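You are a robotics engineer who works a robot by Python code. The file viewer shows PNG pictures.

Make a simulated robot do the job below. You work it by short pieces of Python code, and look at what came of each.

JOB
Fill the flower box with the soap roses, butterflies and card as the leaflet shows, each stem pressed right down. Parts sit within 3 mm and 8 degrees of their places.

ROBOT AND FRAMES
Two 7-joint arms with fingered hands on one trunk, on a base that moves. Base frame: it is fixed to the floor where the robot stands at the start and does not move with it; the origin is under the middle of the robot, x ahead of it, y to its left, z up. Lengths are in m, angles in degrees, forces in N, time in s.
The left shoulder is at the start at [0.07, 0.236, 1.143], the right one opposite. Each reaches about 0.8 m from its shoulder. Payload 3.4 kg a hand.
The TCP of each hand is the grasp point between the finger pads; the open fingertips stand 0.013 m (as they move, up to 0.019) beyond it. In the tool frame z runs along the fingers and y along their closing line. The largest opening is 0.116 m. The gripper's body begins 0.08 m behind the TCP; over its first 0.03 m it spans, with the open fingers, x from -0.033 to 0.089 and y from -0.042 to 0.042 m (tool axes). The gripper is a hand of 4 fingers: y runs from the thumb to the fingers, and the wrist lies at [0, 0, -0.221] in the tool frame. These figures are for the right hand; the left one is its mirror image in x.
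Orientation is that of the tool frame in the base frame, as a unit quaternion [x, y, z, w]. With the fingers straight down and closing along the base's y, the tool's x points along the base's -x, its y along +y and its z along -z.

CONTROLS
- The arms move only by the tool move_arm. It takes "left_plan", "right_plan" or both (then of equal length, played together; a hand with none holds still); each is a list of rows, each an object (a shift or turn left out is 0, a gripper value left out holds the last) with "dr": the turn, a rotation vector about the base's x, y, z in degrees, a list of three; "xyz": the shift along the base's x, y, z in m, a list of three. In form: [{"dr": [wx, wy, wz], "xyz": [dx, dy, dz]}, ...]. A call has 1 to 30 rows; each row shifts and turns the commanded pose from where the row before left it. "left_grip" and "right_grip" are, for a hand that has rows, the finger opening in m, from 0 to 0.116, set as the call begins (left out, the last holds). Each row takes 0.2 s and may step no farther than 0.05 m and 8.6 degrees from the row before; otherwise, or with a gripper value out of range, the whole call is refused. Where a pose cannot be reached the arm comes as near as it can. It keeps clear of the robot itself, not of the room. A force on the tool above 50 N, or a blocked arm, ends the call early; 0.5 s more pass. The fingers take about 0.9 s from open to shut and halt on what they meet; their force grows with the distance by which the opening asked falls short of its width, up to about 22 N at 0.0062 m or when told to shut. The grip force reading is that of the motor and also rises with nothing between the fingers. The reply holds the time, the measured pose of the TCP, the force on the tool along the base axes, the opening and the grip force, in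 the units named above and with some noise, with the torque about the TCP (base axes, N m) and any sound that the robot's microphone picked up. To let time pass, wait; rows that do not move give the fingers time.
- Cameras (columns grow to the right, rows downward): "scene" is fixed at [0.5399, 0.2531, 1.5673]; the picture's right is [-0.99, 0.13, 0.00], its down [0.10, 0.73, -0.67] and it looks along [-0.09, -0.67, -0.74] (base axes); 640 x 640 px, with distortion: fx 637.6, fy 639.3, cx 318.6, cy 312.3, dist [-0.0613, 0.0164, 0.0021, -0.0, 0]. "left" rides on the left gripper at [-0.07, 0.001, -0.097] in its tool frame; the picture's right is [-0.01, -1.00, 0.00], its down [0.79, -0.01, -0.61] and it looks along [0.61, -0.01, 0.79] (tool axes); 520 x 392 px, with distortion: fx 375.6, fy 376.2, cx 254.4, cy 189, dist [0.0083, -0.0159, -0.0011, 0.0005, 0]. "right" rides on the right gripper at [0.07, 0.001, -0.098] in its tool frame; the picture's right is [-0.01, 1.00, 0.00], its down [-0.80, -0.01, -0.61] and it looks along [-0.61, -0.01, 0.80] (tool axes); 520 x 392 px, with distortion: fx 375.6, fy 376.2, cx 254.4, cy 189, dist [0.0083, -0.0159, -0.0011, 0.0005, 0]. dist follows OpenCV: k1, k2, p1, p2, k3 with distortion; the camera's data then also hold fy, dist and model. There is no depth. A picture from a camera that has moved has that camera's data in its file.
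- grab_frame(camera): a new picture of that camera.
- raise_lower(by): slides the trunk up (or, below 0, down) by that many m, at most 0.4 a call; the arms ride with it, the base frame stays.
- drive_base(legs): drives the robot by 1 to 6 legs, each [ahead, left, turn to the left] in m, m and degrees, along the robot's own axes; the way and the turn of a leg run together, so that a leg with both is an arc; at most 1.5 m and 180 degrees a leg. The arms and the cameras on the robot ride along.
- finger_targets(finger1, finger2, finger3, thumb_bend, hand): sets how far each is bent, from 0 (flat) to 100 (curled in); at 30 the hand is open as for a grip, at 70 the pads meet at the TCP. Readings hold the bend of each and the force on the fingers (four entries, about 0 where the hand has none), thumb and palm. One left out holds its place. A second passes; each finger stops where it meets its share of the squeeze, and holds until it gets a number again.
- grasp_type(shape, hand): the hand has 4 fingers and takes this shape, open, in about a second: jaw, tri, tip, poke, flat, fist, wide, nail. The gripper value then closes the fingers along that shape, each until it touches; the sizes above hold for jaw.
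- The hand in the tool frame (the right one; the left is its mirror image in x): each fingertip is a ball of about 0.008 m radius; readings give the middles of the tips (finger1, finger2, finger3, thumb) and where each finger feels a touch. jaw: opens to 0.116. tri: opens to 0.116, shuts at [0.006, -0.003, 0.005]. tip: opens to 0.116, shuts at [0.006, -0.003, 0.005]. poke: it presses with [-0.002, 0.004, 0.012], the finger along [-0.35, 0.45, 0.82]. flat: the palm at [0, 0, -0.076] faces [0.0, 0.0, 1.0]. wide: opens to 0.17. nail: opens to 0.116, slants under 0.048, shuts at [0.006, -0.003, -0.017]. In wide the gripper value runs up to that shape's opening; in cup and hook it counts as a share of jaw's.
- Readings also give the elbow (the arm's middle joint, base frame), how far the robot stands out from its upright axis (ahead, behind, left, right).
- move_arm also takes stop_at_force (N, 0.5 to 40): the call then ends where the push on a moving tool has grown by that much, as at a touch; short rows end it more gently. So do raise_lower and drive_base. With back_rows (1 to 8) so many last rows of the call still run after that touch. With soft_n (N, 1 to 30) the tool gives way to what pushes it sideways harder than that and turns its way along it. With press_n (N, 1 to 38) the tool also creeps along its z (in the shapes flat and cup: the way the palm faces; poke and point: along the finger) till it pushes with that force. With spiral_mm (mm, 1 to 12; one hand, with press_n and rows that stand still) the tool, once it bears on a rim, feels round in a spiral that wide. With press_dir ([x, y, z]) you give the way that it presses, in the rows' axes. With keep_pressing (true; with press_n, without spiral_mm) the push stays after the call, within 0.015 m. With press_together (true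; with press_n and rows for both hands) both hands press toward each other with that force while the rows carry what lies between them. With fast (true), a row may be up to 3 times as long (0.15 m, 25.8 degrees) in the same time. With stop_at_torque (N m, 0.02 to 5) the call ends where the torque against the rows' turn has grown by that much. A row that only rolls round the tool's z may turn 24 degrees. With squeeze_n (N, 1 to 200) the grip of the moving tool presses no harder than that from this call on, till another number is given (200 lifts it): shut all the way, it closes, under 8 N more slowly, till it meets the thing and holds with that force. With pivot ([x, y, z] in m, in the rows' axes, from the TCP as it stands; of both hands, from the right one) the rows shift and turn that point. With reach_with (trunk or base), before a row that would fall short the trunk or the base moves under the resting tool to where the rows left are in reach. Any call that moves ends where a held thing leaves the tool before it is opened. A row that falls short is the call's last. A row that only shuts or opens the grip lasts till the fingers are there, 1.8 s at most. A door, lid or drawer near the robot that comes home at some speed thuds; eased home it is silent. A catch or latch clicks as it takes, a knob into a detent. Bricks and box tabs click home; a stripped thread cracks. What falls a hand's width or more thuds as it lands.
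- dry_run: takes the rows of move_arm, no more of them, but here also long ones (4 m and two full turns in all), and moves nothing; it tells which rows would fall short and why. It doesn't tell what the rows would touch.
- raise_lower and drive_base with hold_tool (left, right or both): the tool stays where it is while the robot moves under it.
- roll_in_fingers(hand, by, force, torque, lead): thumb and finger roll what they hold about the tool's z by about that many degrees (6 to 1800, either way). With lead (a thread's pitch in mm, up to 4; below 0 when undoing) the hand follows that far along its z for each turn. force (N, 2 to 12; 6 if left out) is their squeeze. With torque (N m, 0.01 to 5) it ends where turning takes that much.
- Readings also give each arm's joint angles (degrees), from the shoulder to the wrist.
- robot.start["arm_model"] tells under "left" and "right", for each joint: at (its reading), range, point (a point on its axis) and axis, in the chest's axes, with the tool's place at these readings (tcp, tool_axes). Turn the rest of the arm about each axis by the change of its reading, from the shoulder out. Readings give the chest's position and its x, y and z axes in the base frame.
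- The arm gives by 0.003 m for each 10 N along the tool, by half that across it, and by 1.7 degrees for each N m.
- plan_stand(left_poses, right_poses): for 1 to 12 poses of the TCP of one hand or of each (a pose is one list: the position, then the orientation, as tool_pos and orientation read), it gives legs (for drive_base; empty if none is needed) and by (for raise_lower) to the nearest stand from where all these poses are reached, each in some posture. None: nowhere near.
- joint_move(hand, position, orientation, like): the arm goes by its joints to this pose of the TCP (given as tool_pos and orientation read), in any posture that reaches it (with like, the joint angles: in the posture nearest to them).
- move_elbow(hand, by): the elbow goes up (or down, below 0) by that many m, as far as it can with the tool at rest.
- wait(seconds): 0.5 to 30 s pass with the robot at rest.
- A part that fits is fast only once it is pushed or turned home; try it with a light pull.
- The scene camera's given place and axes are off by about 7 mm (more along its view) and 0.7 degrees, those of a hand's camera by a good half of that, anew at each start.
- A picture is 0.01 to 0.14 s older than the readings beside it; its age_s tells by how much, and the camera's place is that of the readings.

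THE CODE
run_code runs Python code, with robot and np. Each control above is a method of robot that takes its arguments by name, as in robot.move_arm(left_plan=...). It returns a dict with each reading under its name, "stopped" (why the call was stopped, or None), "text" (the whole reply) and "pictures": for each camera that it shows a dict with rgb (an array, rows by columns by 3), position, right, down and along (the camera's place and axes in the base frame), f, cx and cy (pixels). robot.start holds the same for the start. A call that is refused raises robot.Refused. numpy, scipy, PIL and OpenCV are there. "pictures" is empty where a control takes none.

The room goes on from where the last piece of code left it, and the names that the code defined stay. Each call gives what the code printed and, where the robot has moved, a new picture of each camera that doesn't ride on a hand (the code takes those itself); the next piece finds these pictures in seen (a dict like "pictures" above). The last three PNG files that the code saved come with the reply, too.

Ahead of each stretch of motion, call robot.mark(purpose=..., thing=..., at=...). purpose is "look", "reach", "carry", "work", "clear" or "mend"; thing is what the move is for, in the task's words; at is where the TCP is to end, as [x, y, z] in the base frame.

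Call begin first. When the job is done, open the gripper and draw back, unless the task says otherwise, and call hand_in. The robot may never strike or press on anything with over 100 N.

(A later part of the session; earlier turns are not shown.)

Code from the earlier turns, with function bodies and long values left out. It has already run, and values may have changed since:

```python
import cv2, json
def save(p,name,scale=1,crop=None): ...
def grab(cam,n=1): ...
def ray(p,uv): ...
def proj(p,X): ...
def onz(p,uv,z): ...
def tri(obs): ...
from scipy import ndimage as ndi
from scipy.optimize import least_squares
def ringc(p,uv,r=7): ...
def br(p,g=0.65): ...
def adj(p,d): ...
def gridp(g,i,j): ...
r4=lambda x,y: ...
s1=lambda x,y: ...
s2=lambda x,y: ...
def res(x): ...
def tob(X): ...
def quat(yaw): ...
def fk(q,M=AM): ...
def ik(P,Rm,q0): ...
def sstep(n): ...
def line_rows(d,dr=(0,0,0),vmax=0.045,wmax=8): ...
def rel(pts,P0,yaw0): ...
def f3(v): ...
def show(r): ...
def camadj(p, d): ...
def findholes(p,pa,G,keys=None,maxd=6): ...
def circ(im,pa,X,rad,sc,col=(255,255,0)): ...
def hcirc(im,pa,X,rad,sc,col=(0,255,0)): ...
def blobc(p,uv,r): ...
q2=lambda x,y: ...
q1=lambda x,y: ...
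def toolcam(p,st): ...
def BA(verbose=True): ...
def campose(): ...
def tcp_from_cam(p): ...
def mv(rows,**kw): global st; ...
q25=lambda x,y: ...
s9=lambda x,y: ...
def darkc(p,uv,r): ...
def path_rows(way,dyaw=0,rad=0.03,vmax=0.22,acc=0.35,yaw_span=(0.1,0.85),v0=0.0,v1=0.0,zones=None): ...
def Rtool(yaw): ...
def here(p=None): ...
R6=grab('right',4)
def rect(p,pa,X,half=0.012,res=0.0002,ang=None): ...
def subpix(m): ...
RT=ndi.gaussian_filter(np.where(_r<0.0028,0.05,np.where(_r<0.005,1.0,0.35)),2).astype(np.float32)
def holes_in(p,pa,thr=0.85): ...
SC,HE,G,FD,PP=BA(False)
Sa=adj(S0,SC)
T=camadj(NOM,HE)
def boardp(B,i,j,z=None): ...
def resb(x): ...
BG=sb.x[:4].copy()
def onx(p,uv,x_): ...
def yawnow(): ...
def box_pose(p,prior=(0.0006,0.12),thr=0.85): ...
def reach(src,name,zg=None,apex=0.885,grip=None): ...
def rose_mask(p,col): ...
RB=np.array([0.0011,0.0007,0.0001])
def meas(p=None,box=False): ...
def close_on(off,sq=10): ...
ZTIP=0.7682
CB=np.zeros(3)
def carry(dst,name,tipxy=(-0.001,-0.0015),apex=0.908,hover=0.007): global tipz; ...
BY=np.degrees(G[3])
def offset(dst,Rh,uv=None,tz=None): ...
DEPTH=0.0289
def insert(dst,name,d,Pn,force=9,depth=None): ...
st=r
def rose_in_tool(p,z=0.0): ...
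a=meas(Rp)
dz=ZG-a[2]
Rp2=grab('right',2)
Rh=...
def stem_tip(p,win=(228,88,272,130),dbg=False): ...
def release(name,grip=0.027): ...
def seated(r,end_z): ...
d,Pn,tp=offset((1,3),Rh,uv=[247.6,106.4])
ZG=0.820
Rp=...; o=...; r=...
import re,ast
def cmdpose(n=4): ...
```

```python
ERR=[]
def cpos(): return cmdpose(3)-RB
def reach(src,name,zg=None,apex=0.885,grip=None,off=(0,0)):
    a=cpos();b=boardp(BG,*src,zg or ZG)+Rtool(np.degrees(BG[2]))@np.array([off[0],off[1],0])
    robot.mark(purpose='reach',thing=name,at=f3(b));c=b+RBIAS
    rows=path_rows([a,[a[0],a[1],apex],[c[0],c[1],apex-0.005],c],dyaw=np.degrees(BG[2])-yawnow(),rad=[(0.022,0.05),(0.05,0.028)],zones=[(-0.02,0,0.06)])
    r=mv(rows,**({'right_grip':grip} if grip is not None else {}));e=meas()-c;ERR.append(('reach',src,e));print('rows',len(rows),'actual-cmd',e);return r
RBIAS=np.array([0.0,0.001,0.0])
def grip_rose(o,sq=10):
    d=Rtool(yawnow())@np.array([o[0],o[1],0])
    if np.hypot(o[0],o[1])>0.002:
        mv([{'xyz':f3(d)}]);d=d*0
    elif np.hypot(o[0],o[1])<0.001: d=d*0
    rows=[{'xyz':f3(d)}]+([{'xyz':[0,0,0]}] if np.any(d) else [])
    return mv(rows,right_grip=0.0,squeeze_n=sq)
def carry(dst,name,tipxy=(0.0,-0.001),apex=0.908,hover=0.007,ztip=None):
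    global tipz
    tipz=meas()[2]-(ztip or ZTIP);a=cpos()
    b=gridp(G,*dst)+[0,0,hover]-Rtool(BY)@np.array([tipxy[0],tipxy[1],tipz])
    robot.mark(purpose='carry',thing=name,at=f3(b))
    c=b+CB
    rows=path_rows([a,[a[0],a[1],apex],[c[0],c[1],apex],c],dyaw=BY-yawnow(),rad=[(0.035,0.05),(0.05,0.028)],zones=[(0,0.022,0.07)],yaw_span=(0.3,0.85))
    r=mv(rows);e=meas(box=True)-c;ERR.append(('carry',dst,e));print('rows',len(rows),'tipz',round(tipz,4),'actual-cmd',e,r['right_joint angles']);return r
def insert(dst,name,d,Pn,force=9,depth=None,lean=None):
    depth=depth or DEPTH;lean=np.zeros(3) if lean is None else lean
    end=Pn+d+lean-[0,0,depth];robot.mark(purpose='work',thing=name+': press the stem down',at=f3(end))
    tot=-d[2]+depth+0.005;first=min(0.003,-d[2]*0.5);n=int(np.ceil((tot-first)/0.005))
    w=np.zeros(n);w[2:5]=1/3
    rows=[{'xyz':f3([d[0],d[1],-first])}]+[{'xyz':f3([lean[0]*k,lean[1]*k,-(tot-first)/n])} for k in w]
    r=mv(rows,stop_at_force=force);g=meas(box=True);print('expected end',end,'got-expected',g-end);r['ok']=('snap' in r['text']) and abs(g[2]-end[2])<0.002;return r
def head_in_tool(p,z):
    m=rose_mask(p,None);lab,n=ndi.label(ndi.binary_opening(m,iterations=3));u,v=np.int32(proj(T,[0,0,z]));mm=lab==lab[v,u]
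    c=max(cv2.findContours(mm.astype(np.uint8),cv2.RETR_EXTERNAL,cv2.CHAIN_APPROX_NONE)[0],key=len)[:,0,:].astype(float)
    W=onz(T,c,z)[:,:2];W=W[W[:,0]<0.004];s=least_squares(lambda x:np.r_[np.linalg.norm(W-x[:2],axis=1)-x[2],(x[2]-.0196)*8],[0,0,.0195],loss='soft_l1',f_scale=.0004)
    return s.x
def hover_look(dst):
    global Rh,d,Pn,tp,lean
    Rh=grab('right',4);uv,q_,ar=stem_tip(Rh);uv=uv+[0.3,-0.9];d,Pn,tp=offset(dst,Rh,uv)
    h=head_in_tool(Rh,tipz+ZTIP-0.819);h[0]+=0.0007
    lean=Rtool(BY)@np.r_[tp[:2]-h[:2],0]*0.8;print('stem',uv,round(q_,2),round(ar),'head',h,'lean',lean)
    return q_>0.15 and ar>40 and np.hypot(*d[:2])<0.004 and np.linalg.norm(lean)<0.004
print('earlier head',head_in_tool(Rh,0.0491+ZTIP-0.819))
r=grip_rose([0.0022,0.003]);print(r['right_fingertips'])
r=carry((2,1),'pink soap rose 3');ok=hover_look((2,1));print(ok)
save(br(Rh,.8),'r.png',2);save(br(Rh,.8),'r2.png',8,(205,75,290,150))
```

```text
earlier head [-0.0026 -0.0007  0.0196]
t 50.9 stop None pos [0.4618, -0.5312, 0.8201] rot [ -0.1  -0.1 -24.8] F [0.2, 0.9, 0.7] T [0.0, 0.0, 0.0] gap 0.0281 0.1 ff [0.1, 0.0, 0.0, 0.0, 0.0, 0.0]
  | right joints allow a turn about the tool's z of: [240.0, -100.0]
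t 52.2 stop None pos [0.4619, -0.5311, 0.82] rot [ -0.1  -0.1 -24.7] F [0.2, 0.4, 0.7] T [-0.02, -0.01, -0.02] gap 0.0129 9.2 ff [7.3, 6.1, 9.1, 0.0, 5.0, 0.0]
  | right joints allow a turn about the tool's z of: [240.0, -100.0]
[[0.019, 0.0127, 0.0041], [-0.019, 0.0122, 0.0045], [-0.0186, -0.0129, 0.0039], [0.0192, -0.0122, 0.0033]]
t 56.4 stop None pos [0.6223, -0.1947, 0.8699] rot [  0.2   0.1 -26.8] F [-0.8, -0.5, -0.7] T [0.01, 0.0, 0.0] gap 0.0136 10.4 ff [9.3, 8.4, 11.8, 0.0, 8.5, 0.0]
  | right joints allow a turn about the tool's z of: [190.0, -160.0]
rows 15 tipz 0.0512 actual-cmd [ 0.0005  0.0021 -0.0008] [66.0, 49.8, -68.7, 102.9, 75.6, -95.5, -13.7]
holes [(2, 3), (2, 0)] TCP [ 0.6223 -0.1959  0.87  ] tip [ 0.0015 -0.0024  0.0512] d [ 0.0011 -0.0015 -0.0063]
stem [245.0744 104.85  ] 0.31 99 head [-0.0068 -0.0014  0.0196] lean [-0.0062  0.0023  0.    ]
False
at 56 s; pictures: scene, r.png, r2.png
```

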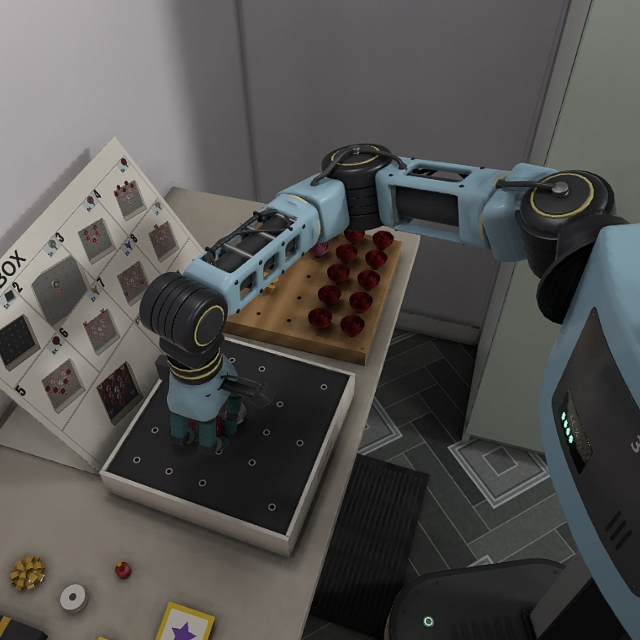

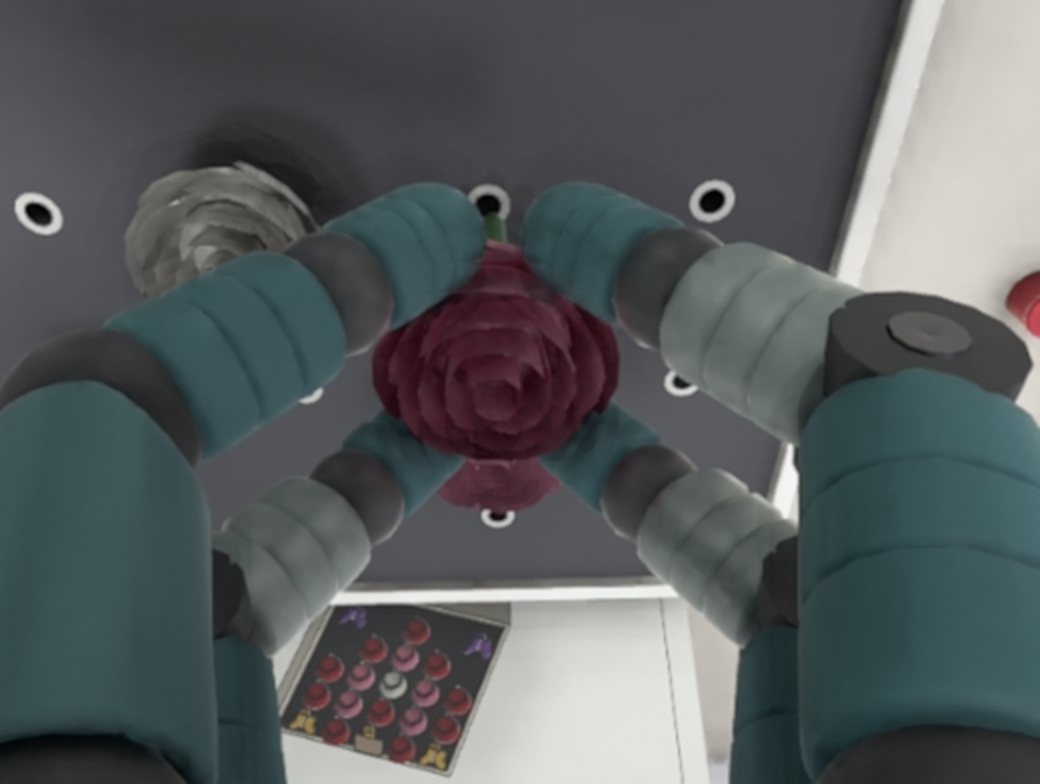

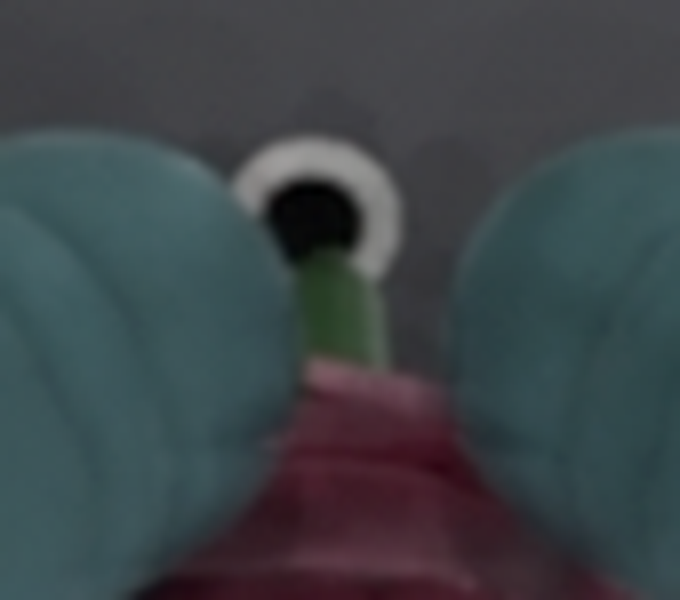

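```python
def hover_look(dst,uv=None):
    global Rh,d,Pn,tp,lean
    Rh=grab('right',4);u_,q_,ar=stem_tip(Rh);uv=u_+[0.4,-0.8] if uv is None else uv;d,Pn,tp=offset(dst,Rh,uv)
    m=rose_mask(Rh,None)[178:190].mean(0)>.5;xs=np.nonzero(m[180:322])[0]+180
    hy=onz(T,[(xs.min()+xs.max())/2,184],0)[1] if 115<xs.max()-xs.min()<130 else -0.001
    h=np.array([-0.001,hy]);lean=Rtool(BY)@np.r_[tp[:2]-h,0]*0.7;print('stem',uv,round(q_,2),round(ar),'head',h,'lean',lean)
    return q_>0.15 and ar>40 and np.hypot(*d[:2])<0.004 and np.linalg.norm(lean)<0.004
def fetch(src,name):
    global Rp,o
    r=reach(src,name);Rp=grab('right',2);o=rose_in_tool(Rp,meas(Rp)[2]-0.819)
    if o is None: print('no rose');return False
    o[0]+=0.0007;print('rose in tool',o);return abs(o[2]-0.0195)<0.0012 and np.hypot(*o[:2])<0.005
ok=hover_look((2,1))
if ok:
    r=insert((2,1),'pink soap rose 3',d,Pn,lean=lean)
    if r['ok']:
        release('pink soap rose 3');Rk=grab('right',2)
        ok=fetch((2,3),'pink soap rose 4');save(np.hstack([br(Rk,.8),br(Rp,.8)]),'r.png',1.5)
```

```text
holes [(2, 3), (2, 0)] TCP [ 0.6223 -0.1959  0.87  ] tip [ 0.0014 -0.0024  0.0512] d [ 0.0011 -0.0015 -0.0063]
stem [245.0691 104.95  ] 0.3 99 head [-0.001  -0.0015] lean [-0.0018  0.0002  0.    ]
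t 59.2 stop stopped in row 9 (right hand): the force on the tool changed by as much as was asked; the commanded pose now lies on the row's line, as far along as the tool got pos [0.6214, -0.197, 0.8346] rot [  0.2   0.1 -26.8] F [1.9, 0.0, 2.9] T [-0.01, -0.03, -0.02] gap 0.0139 9.9 ff [11.8, 10.3, 12.3, 0.0, 9.4, 0.1]
  | right joints allow a turn about the tool's z of: [190.0, -160.0] / heard: snap / stopped in row 9 (right hand): the force on the tool changed by as much as was asked; the commanded pose now lies on the row's line, as far along as the tool got
expected end [ 0.6216 -0.1972  0.8348] got-expected [-0.0008 -0.0004  0.0001]
t 60.0 stop None pos [0.6207, -0.1994, 0.8345] rot [  0.2   0.2 -26.8] F [1.0, 0.0, 0.1] T [-0.01, 0.04, -0.02] gap 0.0272 0.1 ff [0.0, 0.1, 0.0, 0.1, 0.1, 0.0]
  | right joints allow a turn about the tool's z of: [190.0, -160.0]
t 64.8 stop None pos [0.4421, -0.5818, 0.8211] rot [  0.2   0.  -24.2] F [-0.6, -0.9, 0.5] T [0.04, -0.03, 0.01] gap 0.0268 0.1 ff [0.0, 0.0, 0.0, 0.0, 0.0, 0.0]
  | right joints allow a turn about the tool's z of: [250.0, -90.0]
rows 17 actual-cmd [ 0.0017 -0.0006 -0.    ]
rose in tool [-0.0078  0.0011  0.0279]
at 65 s; pictures: scene, r.png
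```

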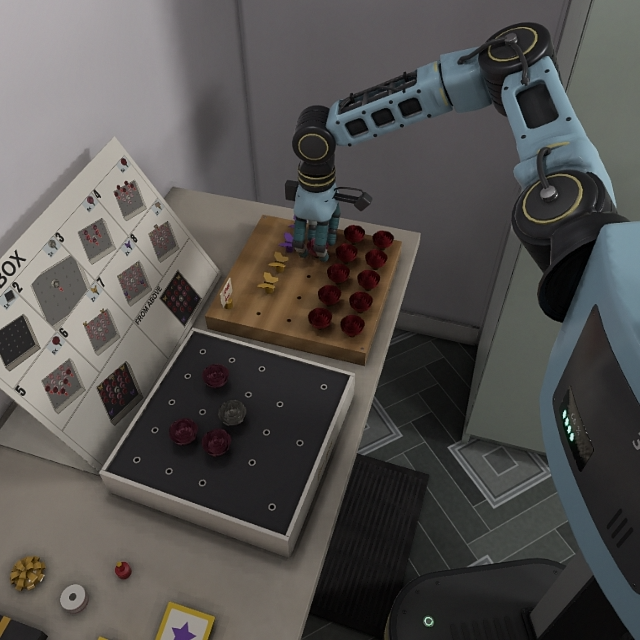

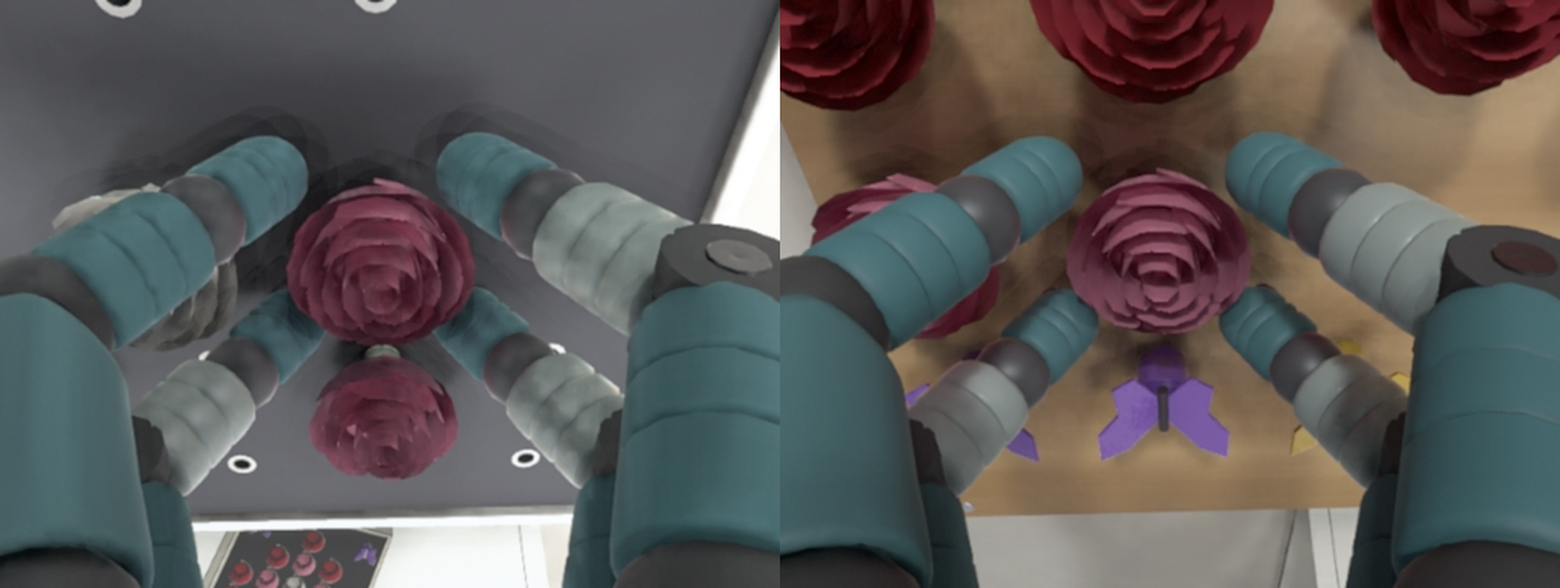

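```python
def rose_mask(p,col):
    a=p['rgb'].astype(float);R,Gc,Bc=a[...,0],a[...,1],a[...,2]
    m=(R>Gc*1.35+3)&(Bc>Gc*0.85)&(R>Bc*1.08)
    return ndi.binary_fill_holes(ndi.binary_closing(m,iterations=2))
o=rose_in_tool(Rp,meas(Rp)[2]-0.819);o[0]+=0.0007;print(o)
RBIAS=np.array([-0.001,0.001,0]);CB=np.array([-0.0008,-0.0008,0.0003])
def place(dst,name,o):
    global Rk
    r=grip_rose(o)
    if r['right_grip_force']<3: print('no grip');return False
    r=carry(dst,name,tipxy=(0.001,-0.0015))
    if r['stopped'] or not hover_look(dst): print('check hover');save(br(Rh,.8),'r.png',2);save(br(Rh,.8),'r2.png',8,(205,75,290,150));return False
    r=insert(dst,name,d,Pn,lean=lean)
    if not r['ok']: print('check insertion');save(br(grab('right',2),.8),'r.png',2);return False
    release(name);Rk=grab('right',2);return True
if abs(o[2]-0.0195)<0.0012:
    if place((2,3),'pink soap rose 4',o):
        ok=fetch((2,4),'pink soap rose 5');save(np.hstack([br(Rh,.8),br(Rk,.8),br(Rp,.8)]),'r.png',1.2)
```

```text
[ 0.0019 -0.      0.0203]
t 65.7 stop None pos [0.4393, -0.5811, 0.819] rot [  0.2   0.  -24.2] F [-0.2, 0.0, -0.1] T [0.0, -0.02, -0.01] gap 0.0119 10.1 ff [4.2, 4.4, 4.0, 0.1, 4.1, 0.1]
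  | right joints allow a turn about the tool's z of: [250.0, -90.0]
t 69.1 stop None pos [0.5795, -0.2847, 0.87] rot [ -0.2  -0.1 -26.7] F [-0.3, 0.8, -0.5] T [-0.05, 0.01, 0.0] gap 0.0119 9.4 ff [10.9, 11.1, 11.5, 0.0, 6.9, 0.0]
  | right joints allow a turn about the tool's z of: [190.0, -150.0]
rows 14 tipz 0.0507 actual-cmd [ 0.0013  0.0004 -0.0009] [58.3, 68.6, -62.7, 112.7, 78.6, -92.0, -22.2]
holes [(2, 4)] TCP [ 0.5786 -0.2858  0.8695] tip [0.0022 0.0004 0.0507] d [-0.0002 -0.0015 -0.0063]
stem [251.5746 103.6167] 0.43 160 head [-0.001 -0.   ] lean [-0.0018  0.0013  0.    ]
t 71.8 stop stopped in row 9 (right hand): the force on the tool changed by as much as was asked; the commanded pose now lies on the row's line, as far along as the tool got pos [0.5764, -0.2866, 0.8359] rot [ -0.3  -0.3 -26.7] F [-0.4, 0.9, 2.7] T [-0.05, -0.07, -0.02] gap 0.0115 11.2 ff [11.9, 12.4, 12.6, 0.0, 7.5, 0.0]
  | right joints allow a turn about the tool's z of: [190.0, -150.0] / heard: snap / stopped in row 9 (right hand): the force on the tool changed by as much as was asked; the commanded pose now lies on the row's line, as far along as the tool got
expected end [ 0.5766 -0.286   0.8343] got-expected [-0.0002 -0.0007  0.0011]
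t 72.5 stop None pos [0.5761, -0.2873, 0.8357] rot [ -0.2  -0.1 -26.7] F [0.4, -0.8, 0.4] T [-0.02, 0.02, 0.0] gap 0.0258 0.0 ff [0.1, 0.0, 0.0, 0.1, 0.0, 0.0]
  | right joints allow a turn about the tool's z of: [190.0, -150.0]
t 76.3 stop None pos [0.4163, -0.6302, 0.8203] rot [ -0.    0.2 -24.8] F [0.8, 0.1, 0.0] T [-0.04, 0.04, 0.0] gap 0.028 0.0 ff [0.0, 0.0, 0.1, 0.1, 0.2, 0.0]
  | right joints allow a turn about the tool's z of: [260.0, -80.0]
rows 16 actual-cmd [ 0.0003 -0.0013 -0.0012]
rose in tool [-0.0001  0.0012  0.0196]
at 76 s; pictures: scene, r.png
```

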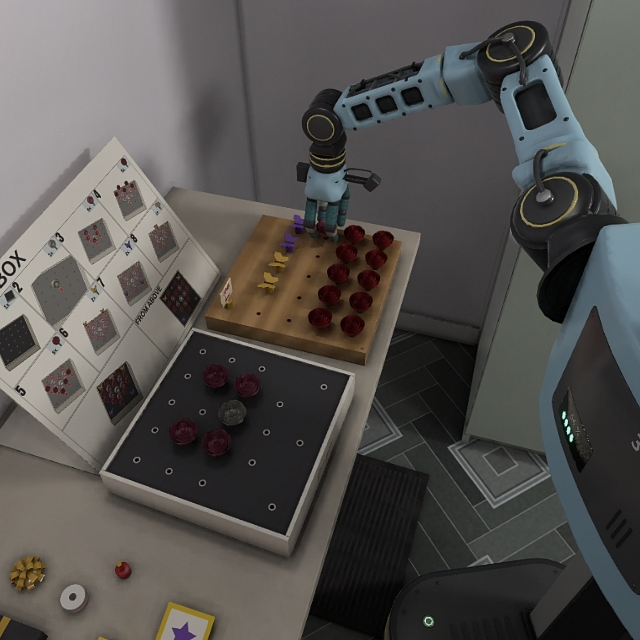

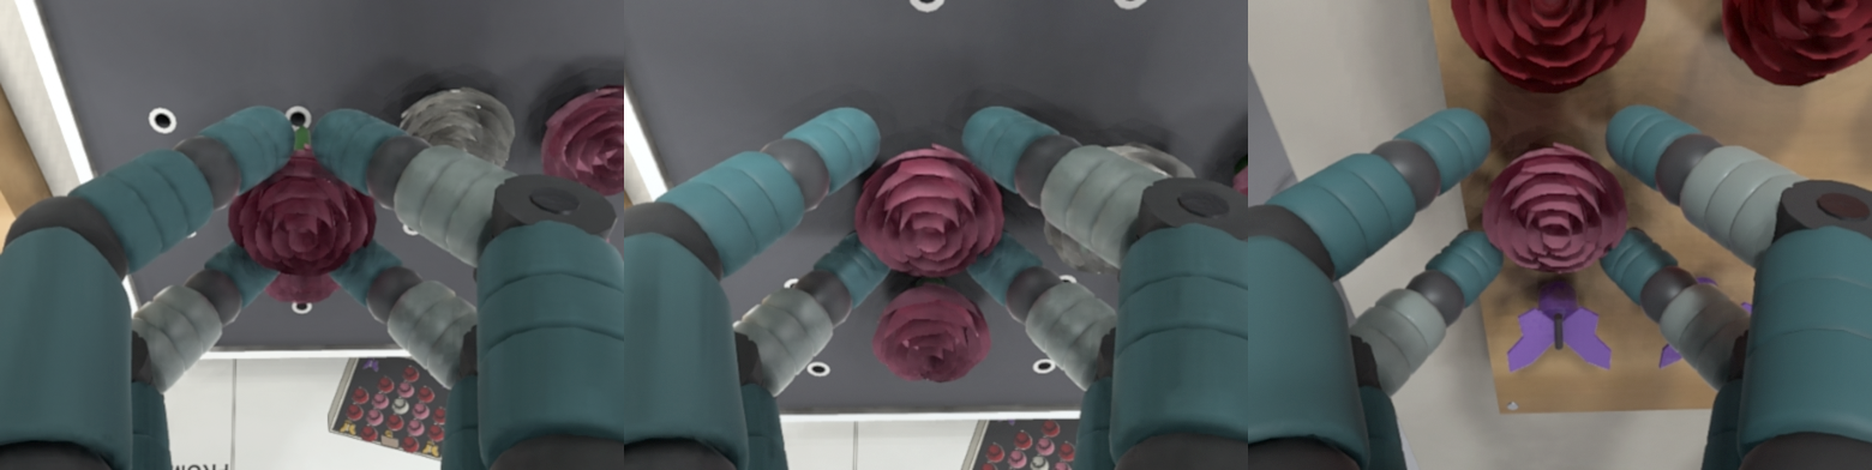

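```python
def half_ring(p,pa,k):
    X=gridp(G,*k);im,W=rect(p,pa,X,0.011);t=RT[30:,10:51]
    m=cv2.matchTemplate(im.min(2).astype(np.float32),t,cv2.TM_CCOEFF_NORMED);m[:30]=0;m[:,:10]=0;m[:,-10:]=0;x_,y_,s=subpix(m)
    w=np.array([ndi.map_coordinates(W[...,c],[[y_],[x_+20]],order=1)[0] for c in range(3)]);return proj(pa,w),s
for p,k in ((R6,(2,2)),(Rh,(2,3))):
    q=camadj(box_pose(p)[0],HE);uv,s=half_ring(p,q,k);print(uv,s,proj(q,gridp(G,*k)))
def box_pose(p,prior=(0.0006,0.12),thr=0.85,dst=None):
    pa=camadj(p,HE);H,sc=holes_in(p,pa,thr)
    if dst is not None and dst not in H:
        uv,s=half_ring(p,pa,dst)
        if s>0.85 and np.linalg.norm(uv-proj(pa,gridp(G,*dst)))<5: H[dst]=uv
    if not H: return p,H
    f=lambda d:np.r_[d[:3]/prior[0],d[3:]/np.radians(prior[1]),((proj(camadj(adj(p,d),HE),[gridp(G,*k) for k in H])-np.array(list(H.values())))/.3).ravel()]
    s=least_squares(f,np.zeros(6),x_scale=.001,loss='soft_l1');return adj(p,s.x),H
def offset(dst,Rh,uv=None,tz=None):
    q,H=box_pose(Rh,dst=dst);Pn,Rn=tcp_from_cam(q)
    tp=onz(T,uv,tz or tipz);d=gridp(G,*dst)-(Pn+Rn@tp)
    print('holes',list(H),'TCP',Pn,'tip',tp,'d',d);return d,Pn,tp
RBIAS=np.array([-0.001,0.0014,0.0003]);CB=np.array([-0.0008,-0.0010,0.0005])
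if place((3,2),'pink soap rose 5',o):
    ok=fetch((3,0),'red soap rose 1');save(np.hstack([br(Rh,.8),br(Rk,.8),br(Rp,.8)]),'r.png',1.2)
```

```text
[247.6423 102.6947] 0.9785659 [247.5176 102.5827]
[247.8254  98.9112] 0.9748091 [248.2185  98.6893]
t 77.2 stop None pos [0.4177, -0.6286, 0.82] rot [ -0.    0.2 -24.8] F [-0.1, -0.2, -0.4] T [-0.02, 0.03, 0.01] gap 0.0127 10.5 ff [3.2, 2.0, 4.5, 0.0, 2.4, 0.0]
  | right joints allow a turn about the tool's z of: [260.0, -80.0]
t 81.9 stop None pos [0.5579, -0.22, 0.8732] rot [  0.1   0.2 -26.8] F [0.3, 0.8, 0.2] T [0.0, 0.03, -0.01] gap 0.0116 9.4 ff [12.6, 4.9, 12.5, 0.0, 4.2, 0.0]
  | right joints allow a turn about the tool's z of: [190.0, -160.0]
rows 17 tipz 0.0514 actual-cmd [0.0015 0.0003 0.0006] [55.5, 61.2, -60.2, 119.4, 75.6, -96.6, -10.0]
holes [(3, 3), (0, 2), (3, 1), (3, 2)] TCP [ 0.5575 -0.2198  0.8717] tip [-0.0009  0.0017  0.0514] d [-0.0039 -0.0016 -0.0078]
stem [254.839  109.6167] 0.08 40 head [-0.001 -0.001] lean [0.0008 0.0017 0.    ]
check hover
at 82 s; pictures: scene, r.png, r2.png
```

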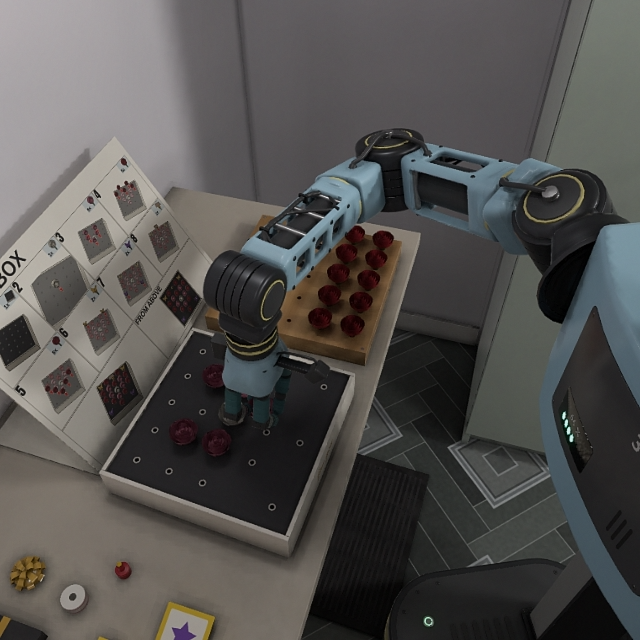

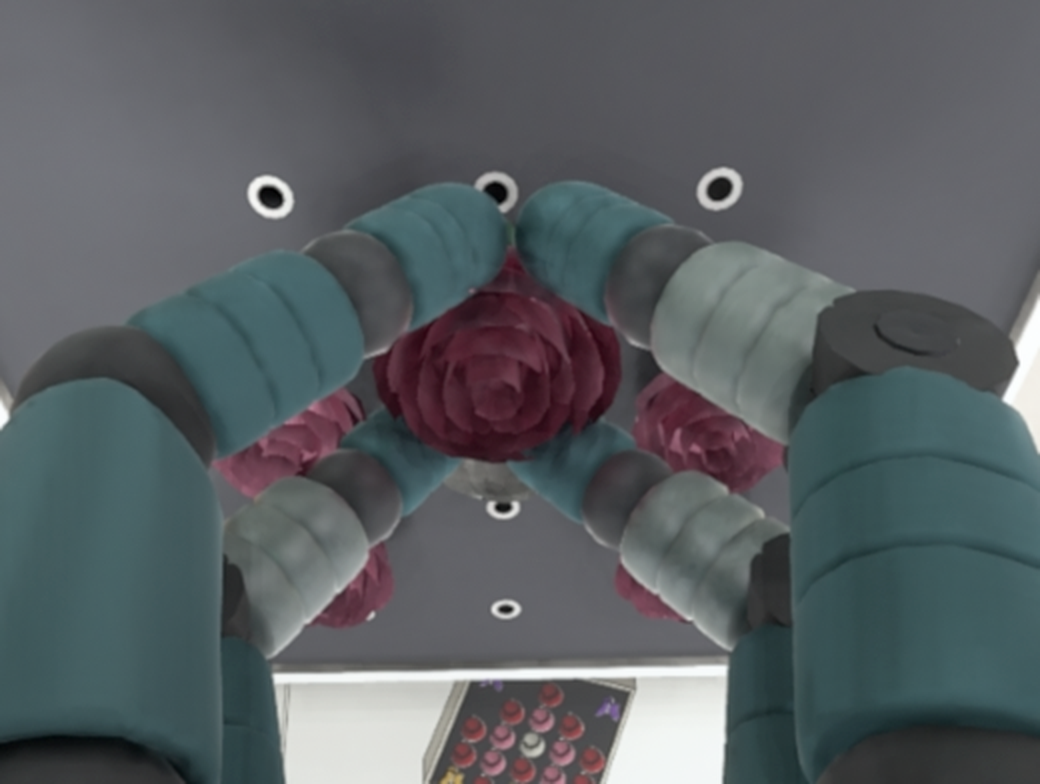

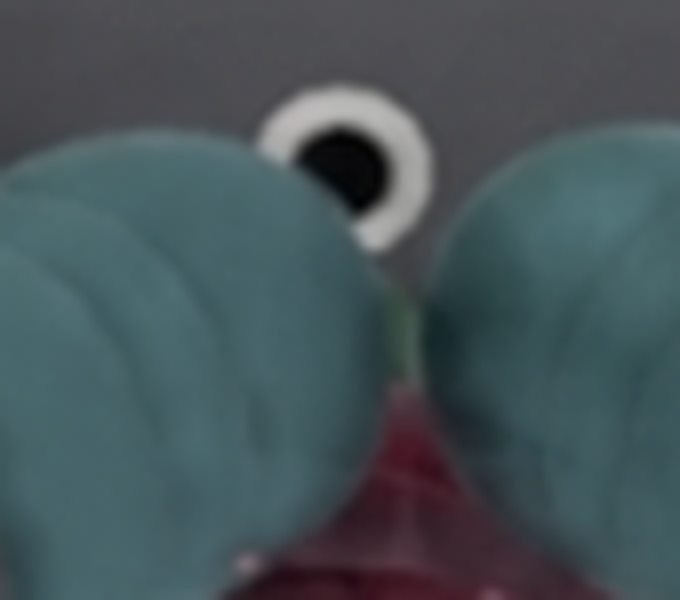

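```python
print(st['right_fingertips'],st.get('right_touch'),st['right_bend'])
Rh=grab('right',12);Sx=grab('scene',8)
a=Rh['rgb'].astype(float);g=np.clip((a[...,1]-a[...,2]+5)*8,0,255).astype(np.uint8)
im=np.hstack([br(Rh,.7)[85:130,230:275],np.dstack([g]*3)[85:130,230:275]])
save(im,'r.png',14);save(br(Sx,.6),'s.png',10,(225,385,305,455))
print(proj(Sa,gridp(G,3,2)+[0,0,.008]))
```

```text
[[0.0188, 0.0097, 0.0038], [-0.0192, 0.0072, 0.001], [-0.0188, -0.0147, 0.0035], [0.0186, -0.0072, 0.0024]] [[0.0136, 0.0071, 0.003], [-0.0161, 0.0065, 0.0008], [-0.0139, -0.0105, 0.0026], [0.0169, -0.0055, 0.0012]] [69.0, 71.0, 66.0, 68.0]
[265.666  428.8746]
at 82 s; pictures: r.png, s.png
```

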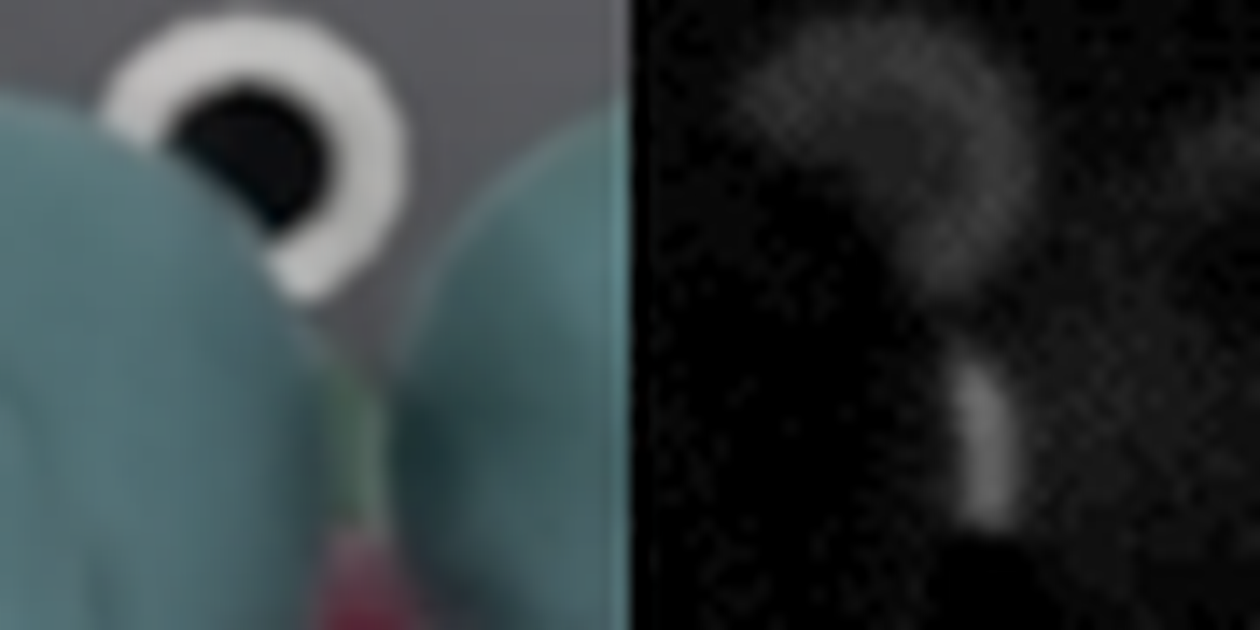

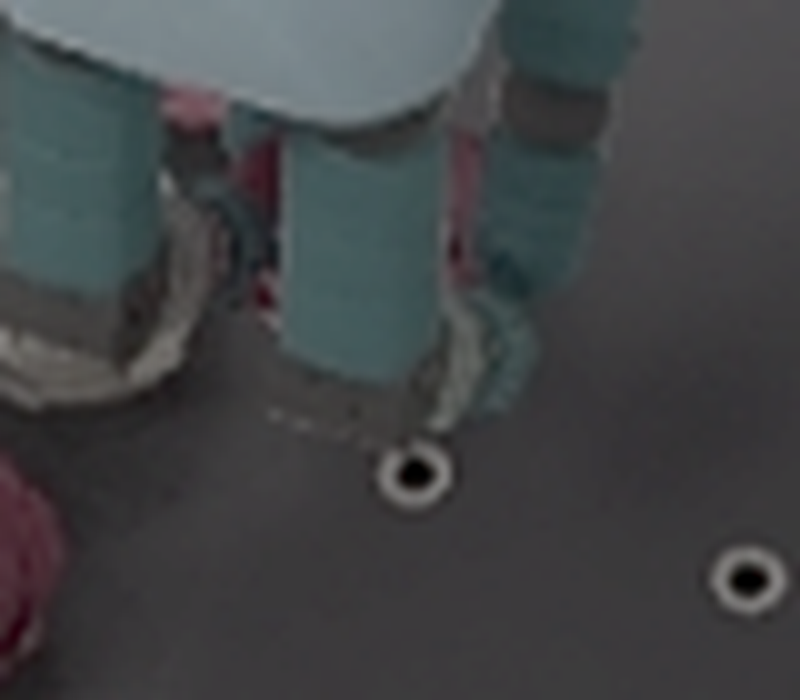

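```python
hover_look((3,2),uv=np.array([250.9,107.0]))
r=insert((3,2),'pink soap rose 5',d,Pn,lean=lean)
if r['ok']:
    release('pink soap rose 5');Rk=grab('right',2)
    ok=fetch((3,0),'red soap rose 1');save(np.hstack([br(Rk,.8),br(Rp,.8)]),'r.png',1.5)
else: save(br(grab('right',2),.8),'r.png',2)
```

```text
holes [(3, 3), (0, 2), (3, 1), (3, 2)] TCP [ 0.5575 -0.2198  0.8717] tip [0.0003 0.0001 0.0514] d [-0.0021 -0.0007 -0.0078]
stem [250.9 107. ] 0.07 42 head [-0.001 -0.001] lean [-0.0005  0.0011  0.    ]
t 84.5 stop stopped in row 9 (right hand): the force on the tool changed by as much as was asked; the commanded pose now lies on the row's line, as far along as the tool got pos [0.5554, -0.2195, 0.835] rot [  0.1  -0.1 -27. ] F [4.9, -1.9, 0.4] T [-0.01, 0.0, -0.03] gap 0.012 10.1 ff [13.0, 8.1, 15.7, 0.0, 5.1, 0.1]
  | right joints allow a turn about the tool's z of: [190.0, -160.0] / heard: snap / stopped in row 9 (right hand): the force on the tool changed by as much as was asked; the commanded pose now lies on the row's line, as far along as the tool got
expected end [ 0.555  -0.2195  0.835 ] got-expected [ 0.0002 -0.0008  0.0008]
t 85.5 stop None pos [0.5541, -0.2191, 0.8368] rot [  0.1   0.  -27. ] F [-0.3, 0.2, -0.6] T [0.0, 0.0, 0.01] gap 0.0304 0.1 ff [0.1, 0.0, 0.0, 0.1, 0.0, 0.0]
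  | right joints allow a turn about the tool's z of: [190.0, -160.0]
t 88.4 stop None pos [0.456, -0.4137, 0.8211] rot [ -0.    0.1 -24.2] F [-0.7, 0.3, -0.1] T [-0.02, 0.0, 0.02] gap 0.0286 0.1 ff [0.1, 0.0, 0.0, 0.0, 0.0, 0.1]
  | right joints allow a turn about the tool's z of: [210.0, -120.0]
rows 12 actual-cmd [-0.0003  0.0003  0.0006]
rose in tool [-0.0015 -0.0004  0.0191]
at 88 s; pictures: scene, r.png
```

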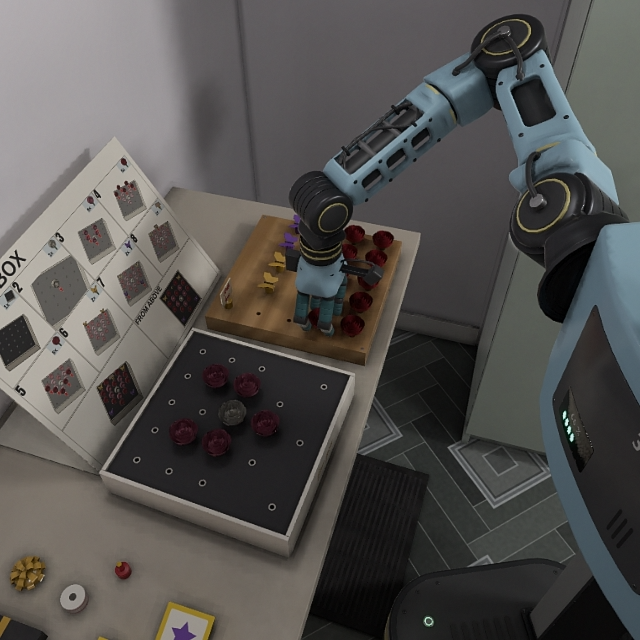

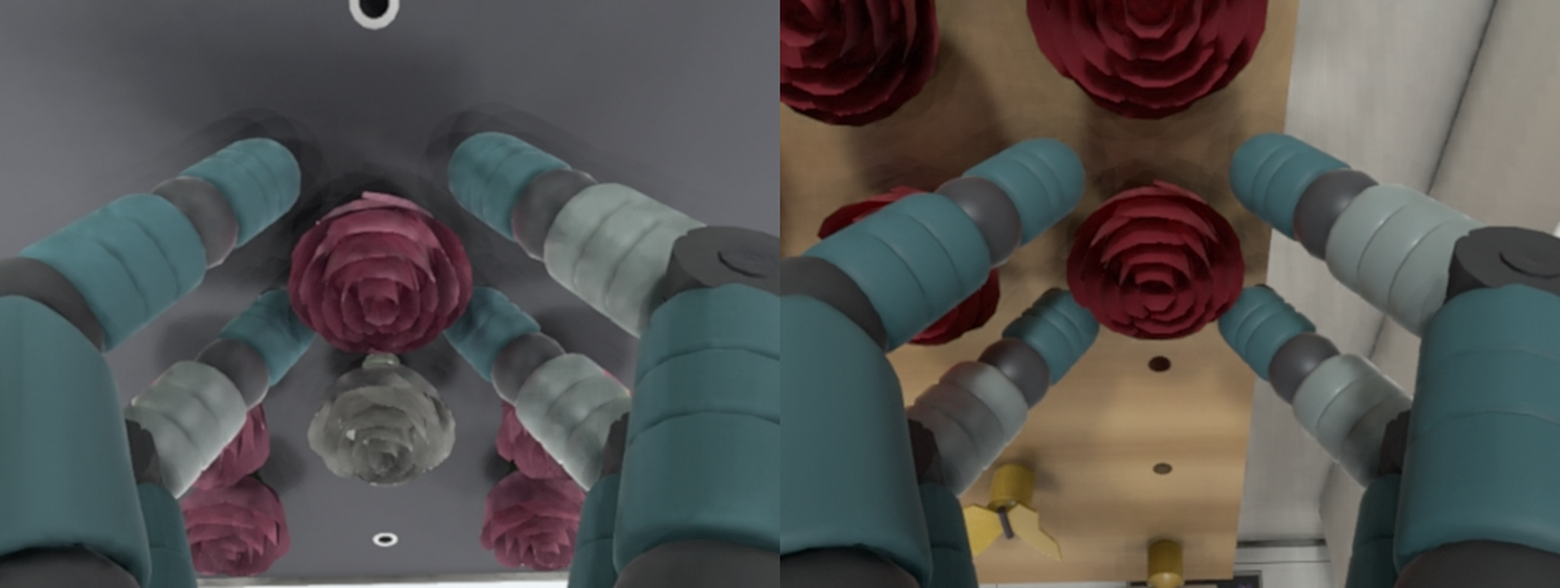

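```python
def grip_rose(o,sq=9,w=0.005):
    d=Rtool(yawnow())@np.array([o[0],o[1],0])
    if np.hypot(o[0],o[1])>0.0024:
        mv([{'xyz':f3(d)}]);d=d*0
    elif np.hypot(o[0],o[1])<0.001: d=d*0
    rows=[{'xyz':f3(d)}]+([{'xyz':[0,0,0]}]*2 if np.any(d) else [])
    r=mv(rows,right_grip=w,squeeze_n=sq);print(r['right_fingertips']);return r
RBIAS=np.array([-0.0005,0.0008,0.0]);CB=np.array([-0.001,-0.001,0.0003])
if place((0,1),'red soap rose 1',o):
    ok=fetch((3,1),'red soap rose 2');save(np.hstack([br(Rh,.8),br(Rk,.8),br(Rp,.8)]),'r.png',1.2)
```

```text
t 89.3 stop None pos [0.4555, -0.4142, 0.8207] rot [ -0.    0.1 -24.2] F [-0.3, 0.0, -0.4] T [0.01, 0.02, 0.01] gap 0.016 8.5 ff [6.4, 6.4, 6.4, 0.0, 5.7, 0.0]
  | right joints allow a turn about the tool's z of: [210.0, -120.0]
[[0.0193, 0.0134, 0.0042], [-0.0181, 0.014, 0.0051], [-0.0195, -0.0139, 0.0027], [0.0196, -0.0145, 0.004]]
t 92.6 stop None pos [0.7093, -0.2432, 0.8728] rot [  0.    0.  -26.8] F [-0.1, 0.3, 0.6] T [-0.02, 0.0, 0.03] gap 0.0156 8.7 ff [7.2, 7.7, 7.5, 0.1, 7.1, 0.0]
  | right joints allow a turn about the tool's z of: [220.0, -140.0]
rows 14 tipz 0.0526 actual-cmd [-0.0005 -0.0002  0.0004] [65.4, 38.9, -58.9, 75.8, 67.7, -98.9, -33.5]
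holes [(0, 3), (0, 2), (0, 1), (0, 0)] TCP [ 0.7087 -0.2436  0.8729] tip [-0.0011 -0.0005  0.0526] d [-0.0009  0.0012 -0.0078]
stem [249.6474 108.95  ] 0.19 56 head [-0.001  -0.0007] lean [0.0001 0.0001 0.    ]
t 95.4 stop stopped in row 9 (right hand): the force on the tool changed by as much as was asked; the commanded pose now lies on the row's line, as far along as the tool got pos [0.7094, -0.2427, 0.8367] rot [  0.   -0.1 -26.8] F [-0.5, -0.2, 3.3] T [0.04, 0.07, -0.02] gap 0.0175 9.0 ff [7.6, 8.3, 8.3, 0.0, 8.6, 0.0]
  | right joints allow a turn about the tool's z of: [250.0, -140.0] / heard: snap / stopped in row 9 (right hand): the force on the tool changed by as much as was asked; the commanded pose now lies on the row's line, as far along as the tool got
expected end [ 0.7079 -0.2423  0.8362] got-expected [ 0.0004 -0.0015  0.0009]
t 96.4 stop None pos [0.7078, -0.243, 0.8372] rot [  0.   -0.1 -26.8] F [0.3, 0.8, 0.4] T [-0.01, 0.04, 0.0] gap 0.025 0.0 ff [0.1, 0.0, 0.0, 0.0, 0.1, 0.0]
  | right joints allow a turn about the tool's z of: [250.0, -140.0]
t 100.0 stop None pos [0.4348, -0.463, 0.82] rot [  0.1   0.  -24.2] F [-0.1, -0.7, -0.7] T [0.0, 0.02, 0.0] gap 0.0266 0.0 ff [0.0, 0.0, 0.1, 0.1, 0.0, 0.0]
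  | right joints allow a turn about the tool's z of: [220.0, -110.0]
rows 15 actual-cmd [ 0.0002 -0.0007  0.0005]
rose in tool [0.     0.0002 0.0193]
at 100 s; pictures: scene, r.png
```

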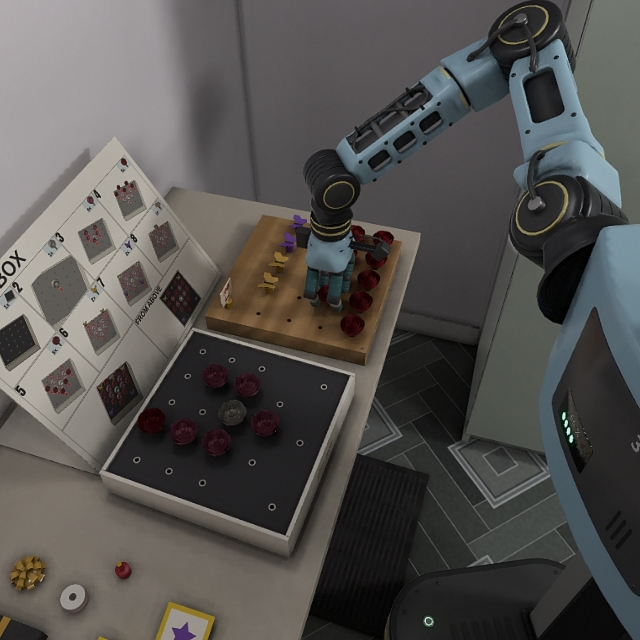

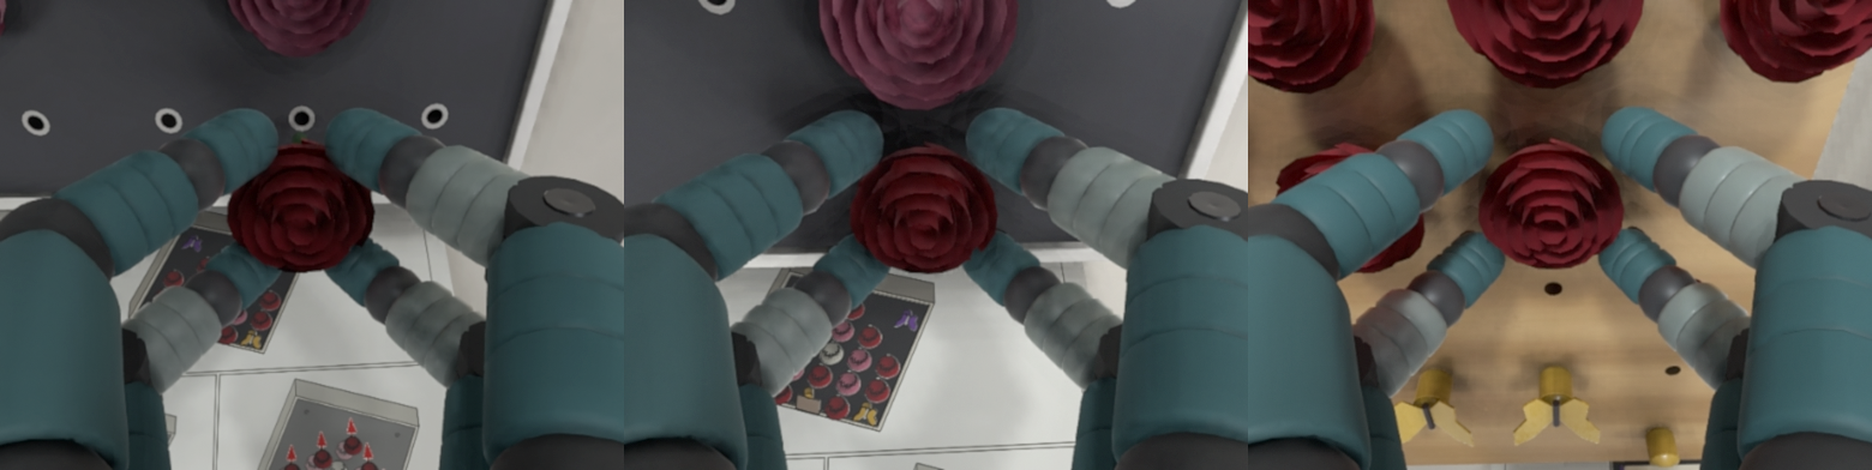

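```python
def series(jobs,ok=True):
    ims=[]
    for dst,name,nsrc,nname in jobs:
        if not ok: print('stopped before',name);break
        print('==',name,dst)
        if not place(dst,name,o): return False
        row=[br(Rh,.8),br(Rk,.8)]
        if nsrc is not None: ok=fetch(nsrc,nname);row.append(br(Rp,.8))
        else: row.append(np.zeros_like(Rk['rgb']))
        ims.append(np.hstack(row));save(np.vstack(ims),'series.png')
    return ok
ok=series([((0,3),'red soap rose 2',(3,2),'red soap rose 3'),((1,0),'red soap rose 3',(3,3),'red soap rose 4')],ok)
```

```text
== red soap rose 2 (0, 3)
t 101.3 stop None pos [0.4348, -0.4629, 0.82] rot [  0.1   0.  -24.2] F [0.1, 0.1, -0.8] T [-0.05, -0.02, -0.02] gap 0.0117 9.5 ff [3.1, 10.6, 3.5, 0.1, 11.0, 0.0]
  | right joints allow a turn about the tool's z of: [220.0, -110.0]
[[0.0191, 0.0071, 0.0022], [-0.0188, 0.012, 0.003], [-0.0185, -0.0081, 0.0021], [0.0188, -0.0116, 0.0041]]
t 104.5 stop None pos [0.6644, -0.3313, 0.8731] rot [ -0.1   0.1 -27.2] F [-0.2, 0.2, 0.3] T [-0.02, -0.02, 0.02] gap 0.0118 9.2 ff [2.4, 13.3, 3.2, 0.0, 13.8, 0.0]
  | right joints allow a turn about the tool's z of: [220.0, -130.0]
rows 13 tipz 0.0524 actual-cmd [-0.     -0.001  -0.0002] [55.1, 53.6, -48.9, 85.9, 68.9, -99.7, -39.7]
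holes [(0, 4), (0, 2), (0, 3)] TCP [ 0.6649 -0.3319  0.8717] tip [-0.0001 -0.0007  0.0524] d [-0.0006  0.002  -0.0068]
stem [249.0111 107.1167] 0.16 58 head [-0.001  -0.0012] lean [-0.0004  0.0005  0.    ]
t 107.0 stop None pos [0.6658, -0.3292, 0.8343] rot [ -0.2  -0.1 -27.2] F [1.4, -2.0, 8.3] T [0.01, 0.03, 0.05] gap 0.0124 9.0 ff [1.4, 15.5, 3.1, 0.0, 15.0, 0.1]
  | right joints allow a turn about the tool's z of: [230.0, -130.0] / heard: snap
expected end [ 0.6639 -0.3294  0.836 ] got-expected [ 0.0003 -0.001  -0.0016]
t 107.8 stop None pos [0.6646, -0.328, 0.8322] rot [ -0.2   0.2 -27.1] F [-0.3, 0.1, -0.3] T [0.0, -0.01, -0.01] gap 0.0278 0.0 ff [0.1, 0.0, 0.0, 0.0, 0.0, 0.1]
  | right joints allow a turn about the tool's z of: [230.0, -130.0]
t 111.3 stop None pos [0.4134, -0.5118, 0.8205] rot [ -0.    0.2 -24.5] F [0.3, 0.1, 0.4] T [0.01, 0.0, 0.03] gap 0.0278 0.0 ff [0.0, 0.0, 0.0, 0.0, 0.0, 0.1]
  | right joints allow a turn about the tool's z of: [240.0, -100.0]
rows 14 actual-cmd [ 0.0009 -0.001  -0.0004]
rose in tool [0.0008 0.0002 0.0193]
== red soap rose 3 (1, 0)
t 112.6 stop None pos [0.4134, -0.5117, 0.8206] rot [ -0.    0.2 -24.5] F [-0.8, -0.4, 0.3] T [-0.02, 0.0, 0.02] gap 0.0183 8.8 ff [6.7, 6.2, 6.4, 0.1, 6.2, 0.0]
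  | right joints allow a turn about the tool's z of: [240.0, -100.0]
[[0.0192, 0.0122, 0.0026], [-0.0189, 0.0131, 0.0028], [-0.0183, -0.0141, 0.0035], [0.019, -0.0155, 0.0037]]
t 116.5 stop None pos [0.6879, -0.175, 0.8705] rot [ -0.1   0.1 -26.6] F [0.2, -0.5, -0.6] T [0.01, 0.0, 0.01] gap 0.0174 9.3 ff [7.5, 6.8, 7.2, 0.0, 6.8, 0.1]
  | right joints allow a turn about the tool's z of: [200.0, -150.0]
rows 17 tipz 0.0514 actual-cmd [-0.0003  0.0019 -0.0003] [63.0, 33.7, -58.6, 82.7, 65.5, -101.5, -23.2]
holes [(1, 2), (1, 0)] TCP [ 0.6876 -0.1756  0.8711] tip [0.0009 0.0004 0.0514] d [ 0.0003 -0.0024 -0.0072]
stem [251.6251 105.7833] 0.32 82 head [-0.001  -0.0018] lean [-0.0005  0.002   0.    ]
t 119.1 stop stopped in row 9 (right hand): the force on the tool changed by as much as was asked; the commanded pose now lies on the row's line, as far along as the tool got pos [0.6878, -0.1756, 0.8361] rot [  0.    0.  -26.7] F [0.8, 0.0, 2.0] T [-0.02, -0.01, -0.03] gap 0.0174 9.1 ff [8.5, 7.4, 8.1, 0.0, 7.5, 0.0]
  | right joints allow a turn about the tool's z of: [210.0, -150.0] / heard: snap / stopped in row 9 (right hand): the force on the tool changed by as much as was asked; the commanded pose now lies on the row's line, as far along as the tool got
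expected end [ 0.6873 -0.176   0.835 ] got-expected [-0.     -0.0003  0.0007]
t 120.0 stop None pos [0.6874, -0.1769, 0.8363] rot [ -0.    0.1 -26.6] F [-0.2, 1.3, -1.1] T [-0.03, -0.01, 0.03] gap 0.0243 0.0 ff [0.0, 0.0, 0.1, 0.1, 0.1, 0.0]
  | right joints allow a turn about the tool's z of: [210.0, -150.0]
t 124.7 stop None pos [0.391, -0.5603, 0.8197] rot [ -0.    0.1 -24.7] F [0.4, -0.1, -0.2] T [0.02, -0.02, 0.0] gap 0.0269 0.0 ff [0.1, 0.0, 0.0, 0.0, 0.1, 0.0]
  | right joints allow a turn about the tool's z of: [280.0, -90.0]
rows 18 actual-cmd [ 0.0002 -0.0006  0.0004]
rose in tool [-0.0003  0.0012  0.0192]
at 125 s; pictures: scene, series.png
```

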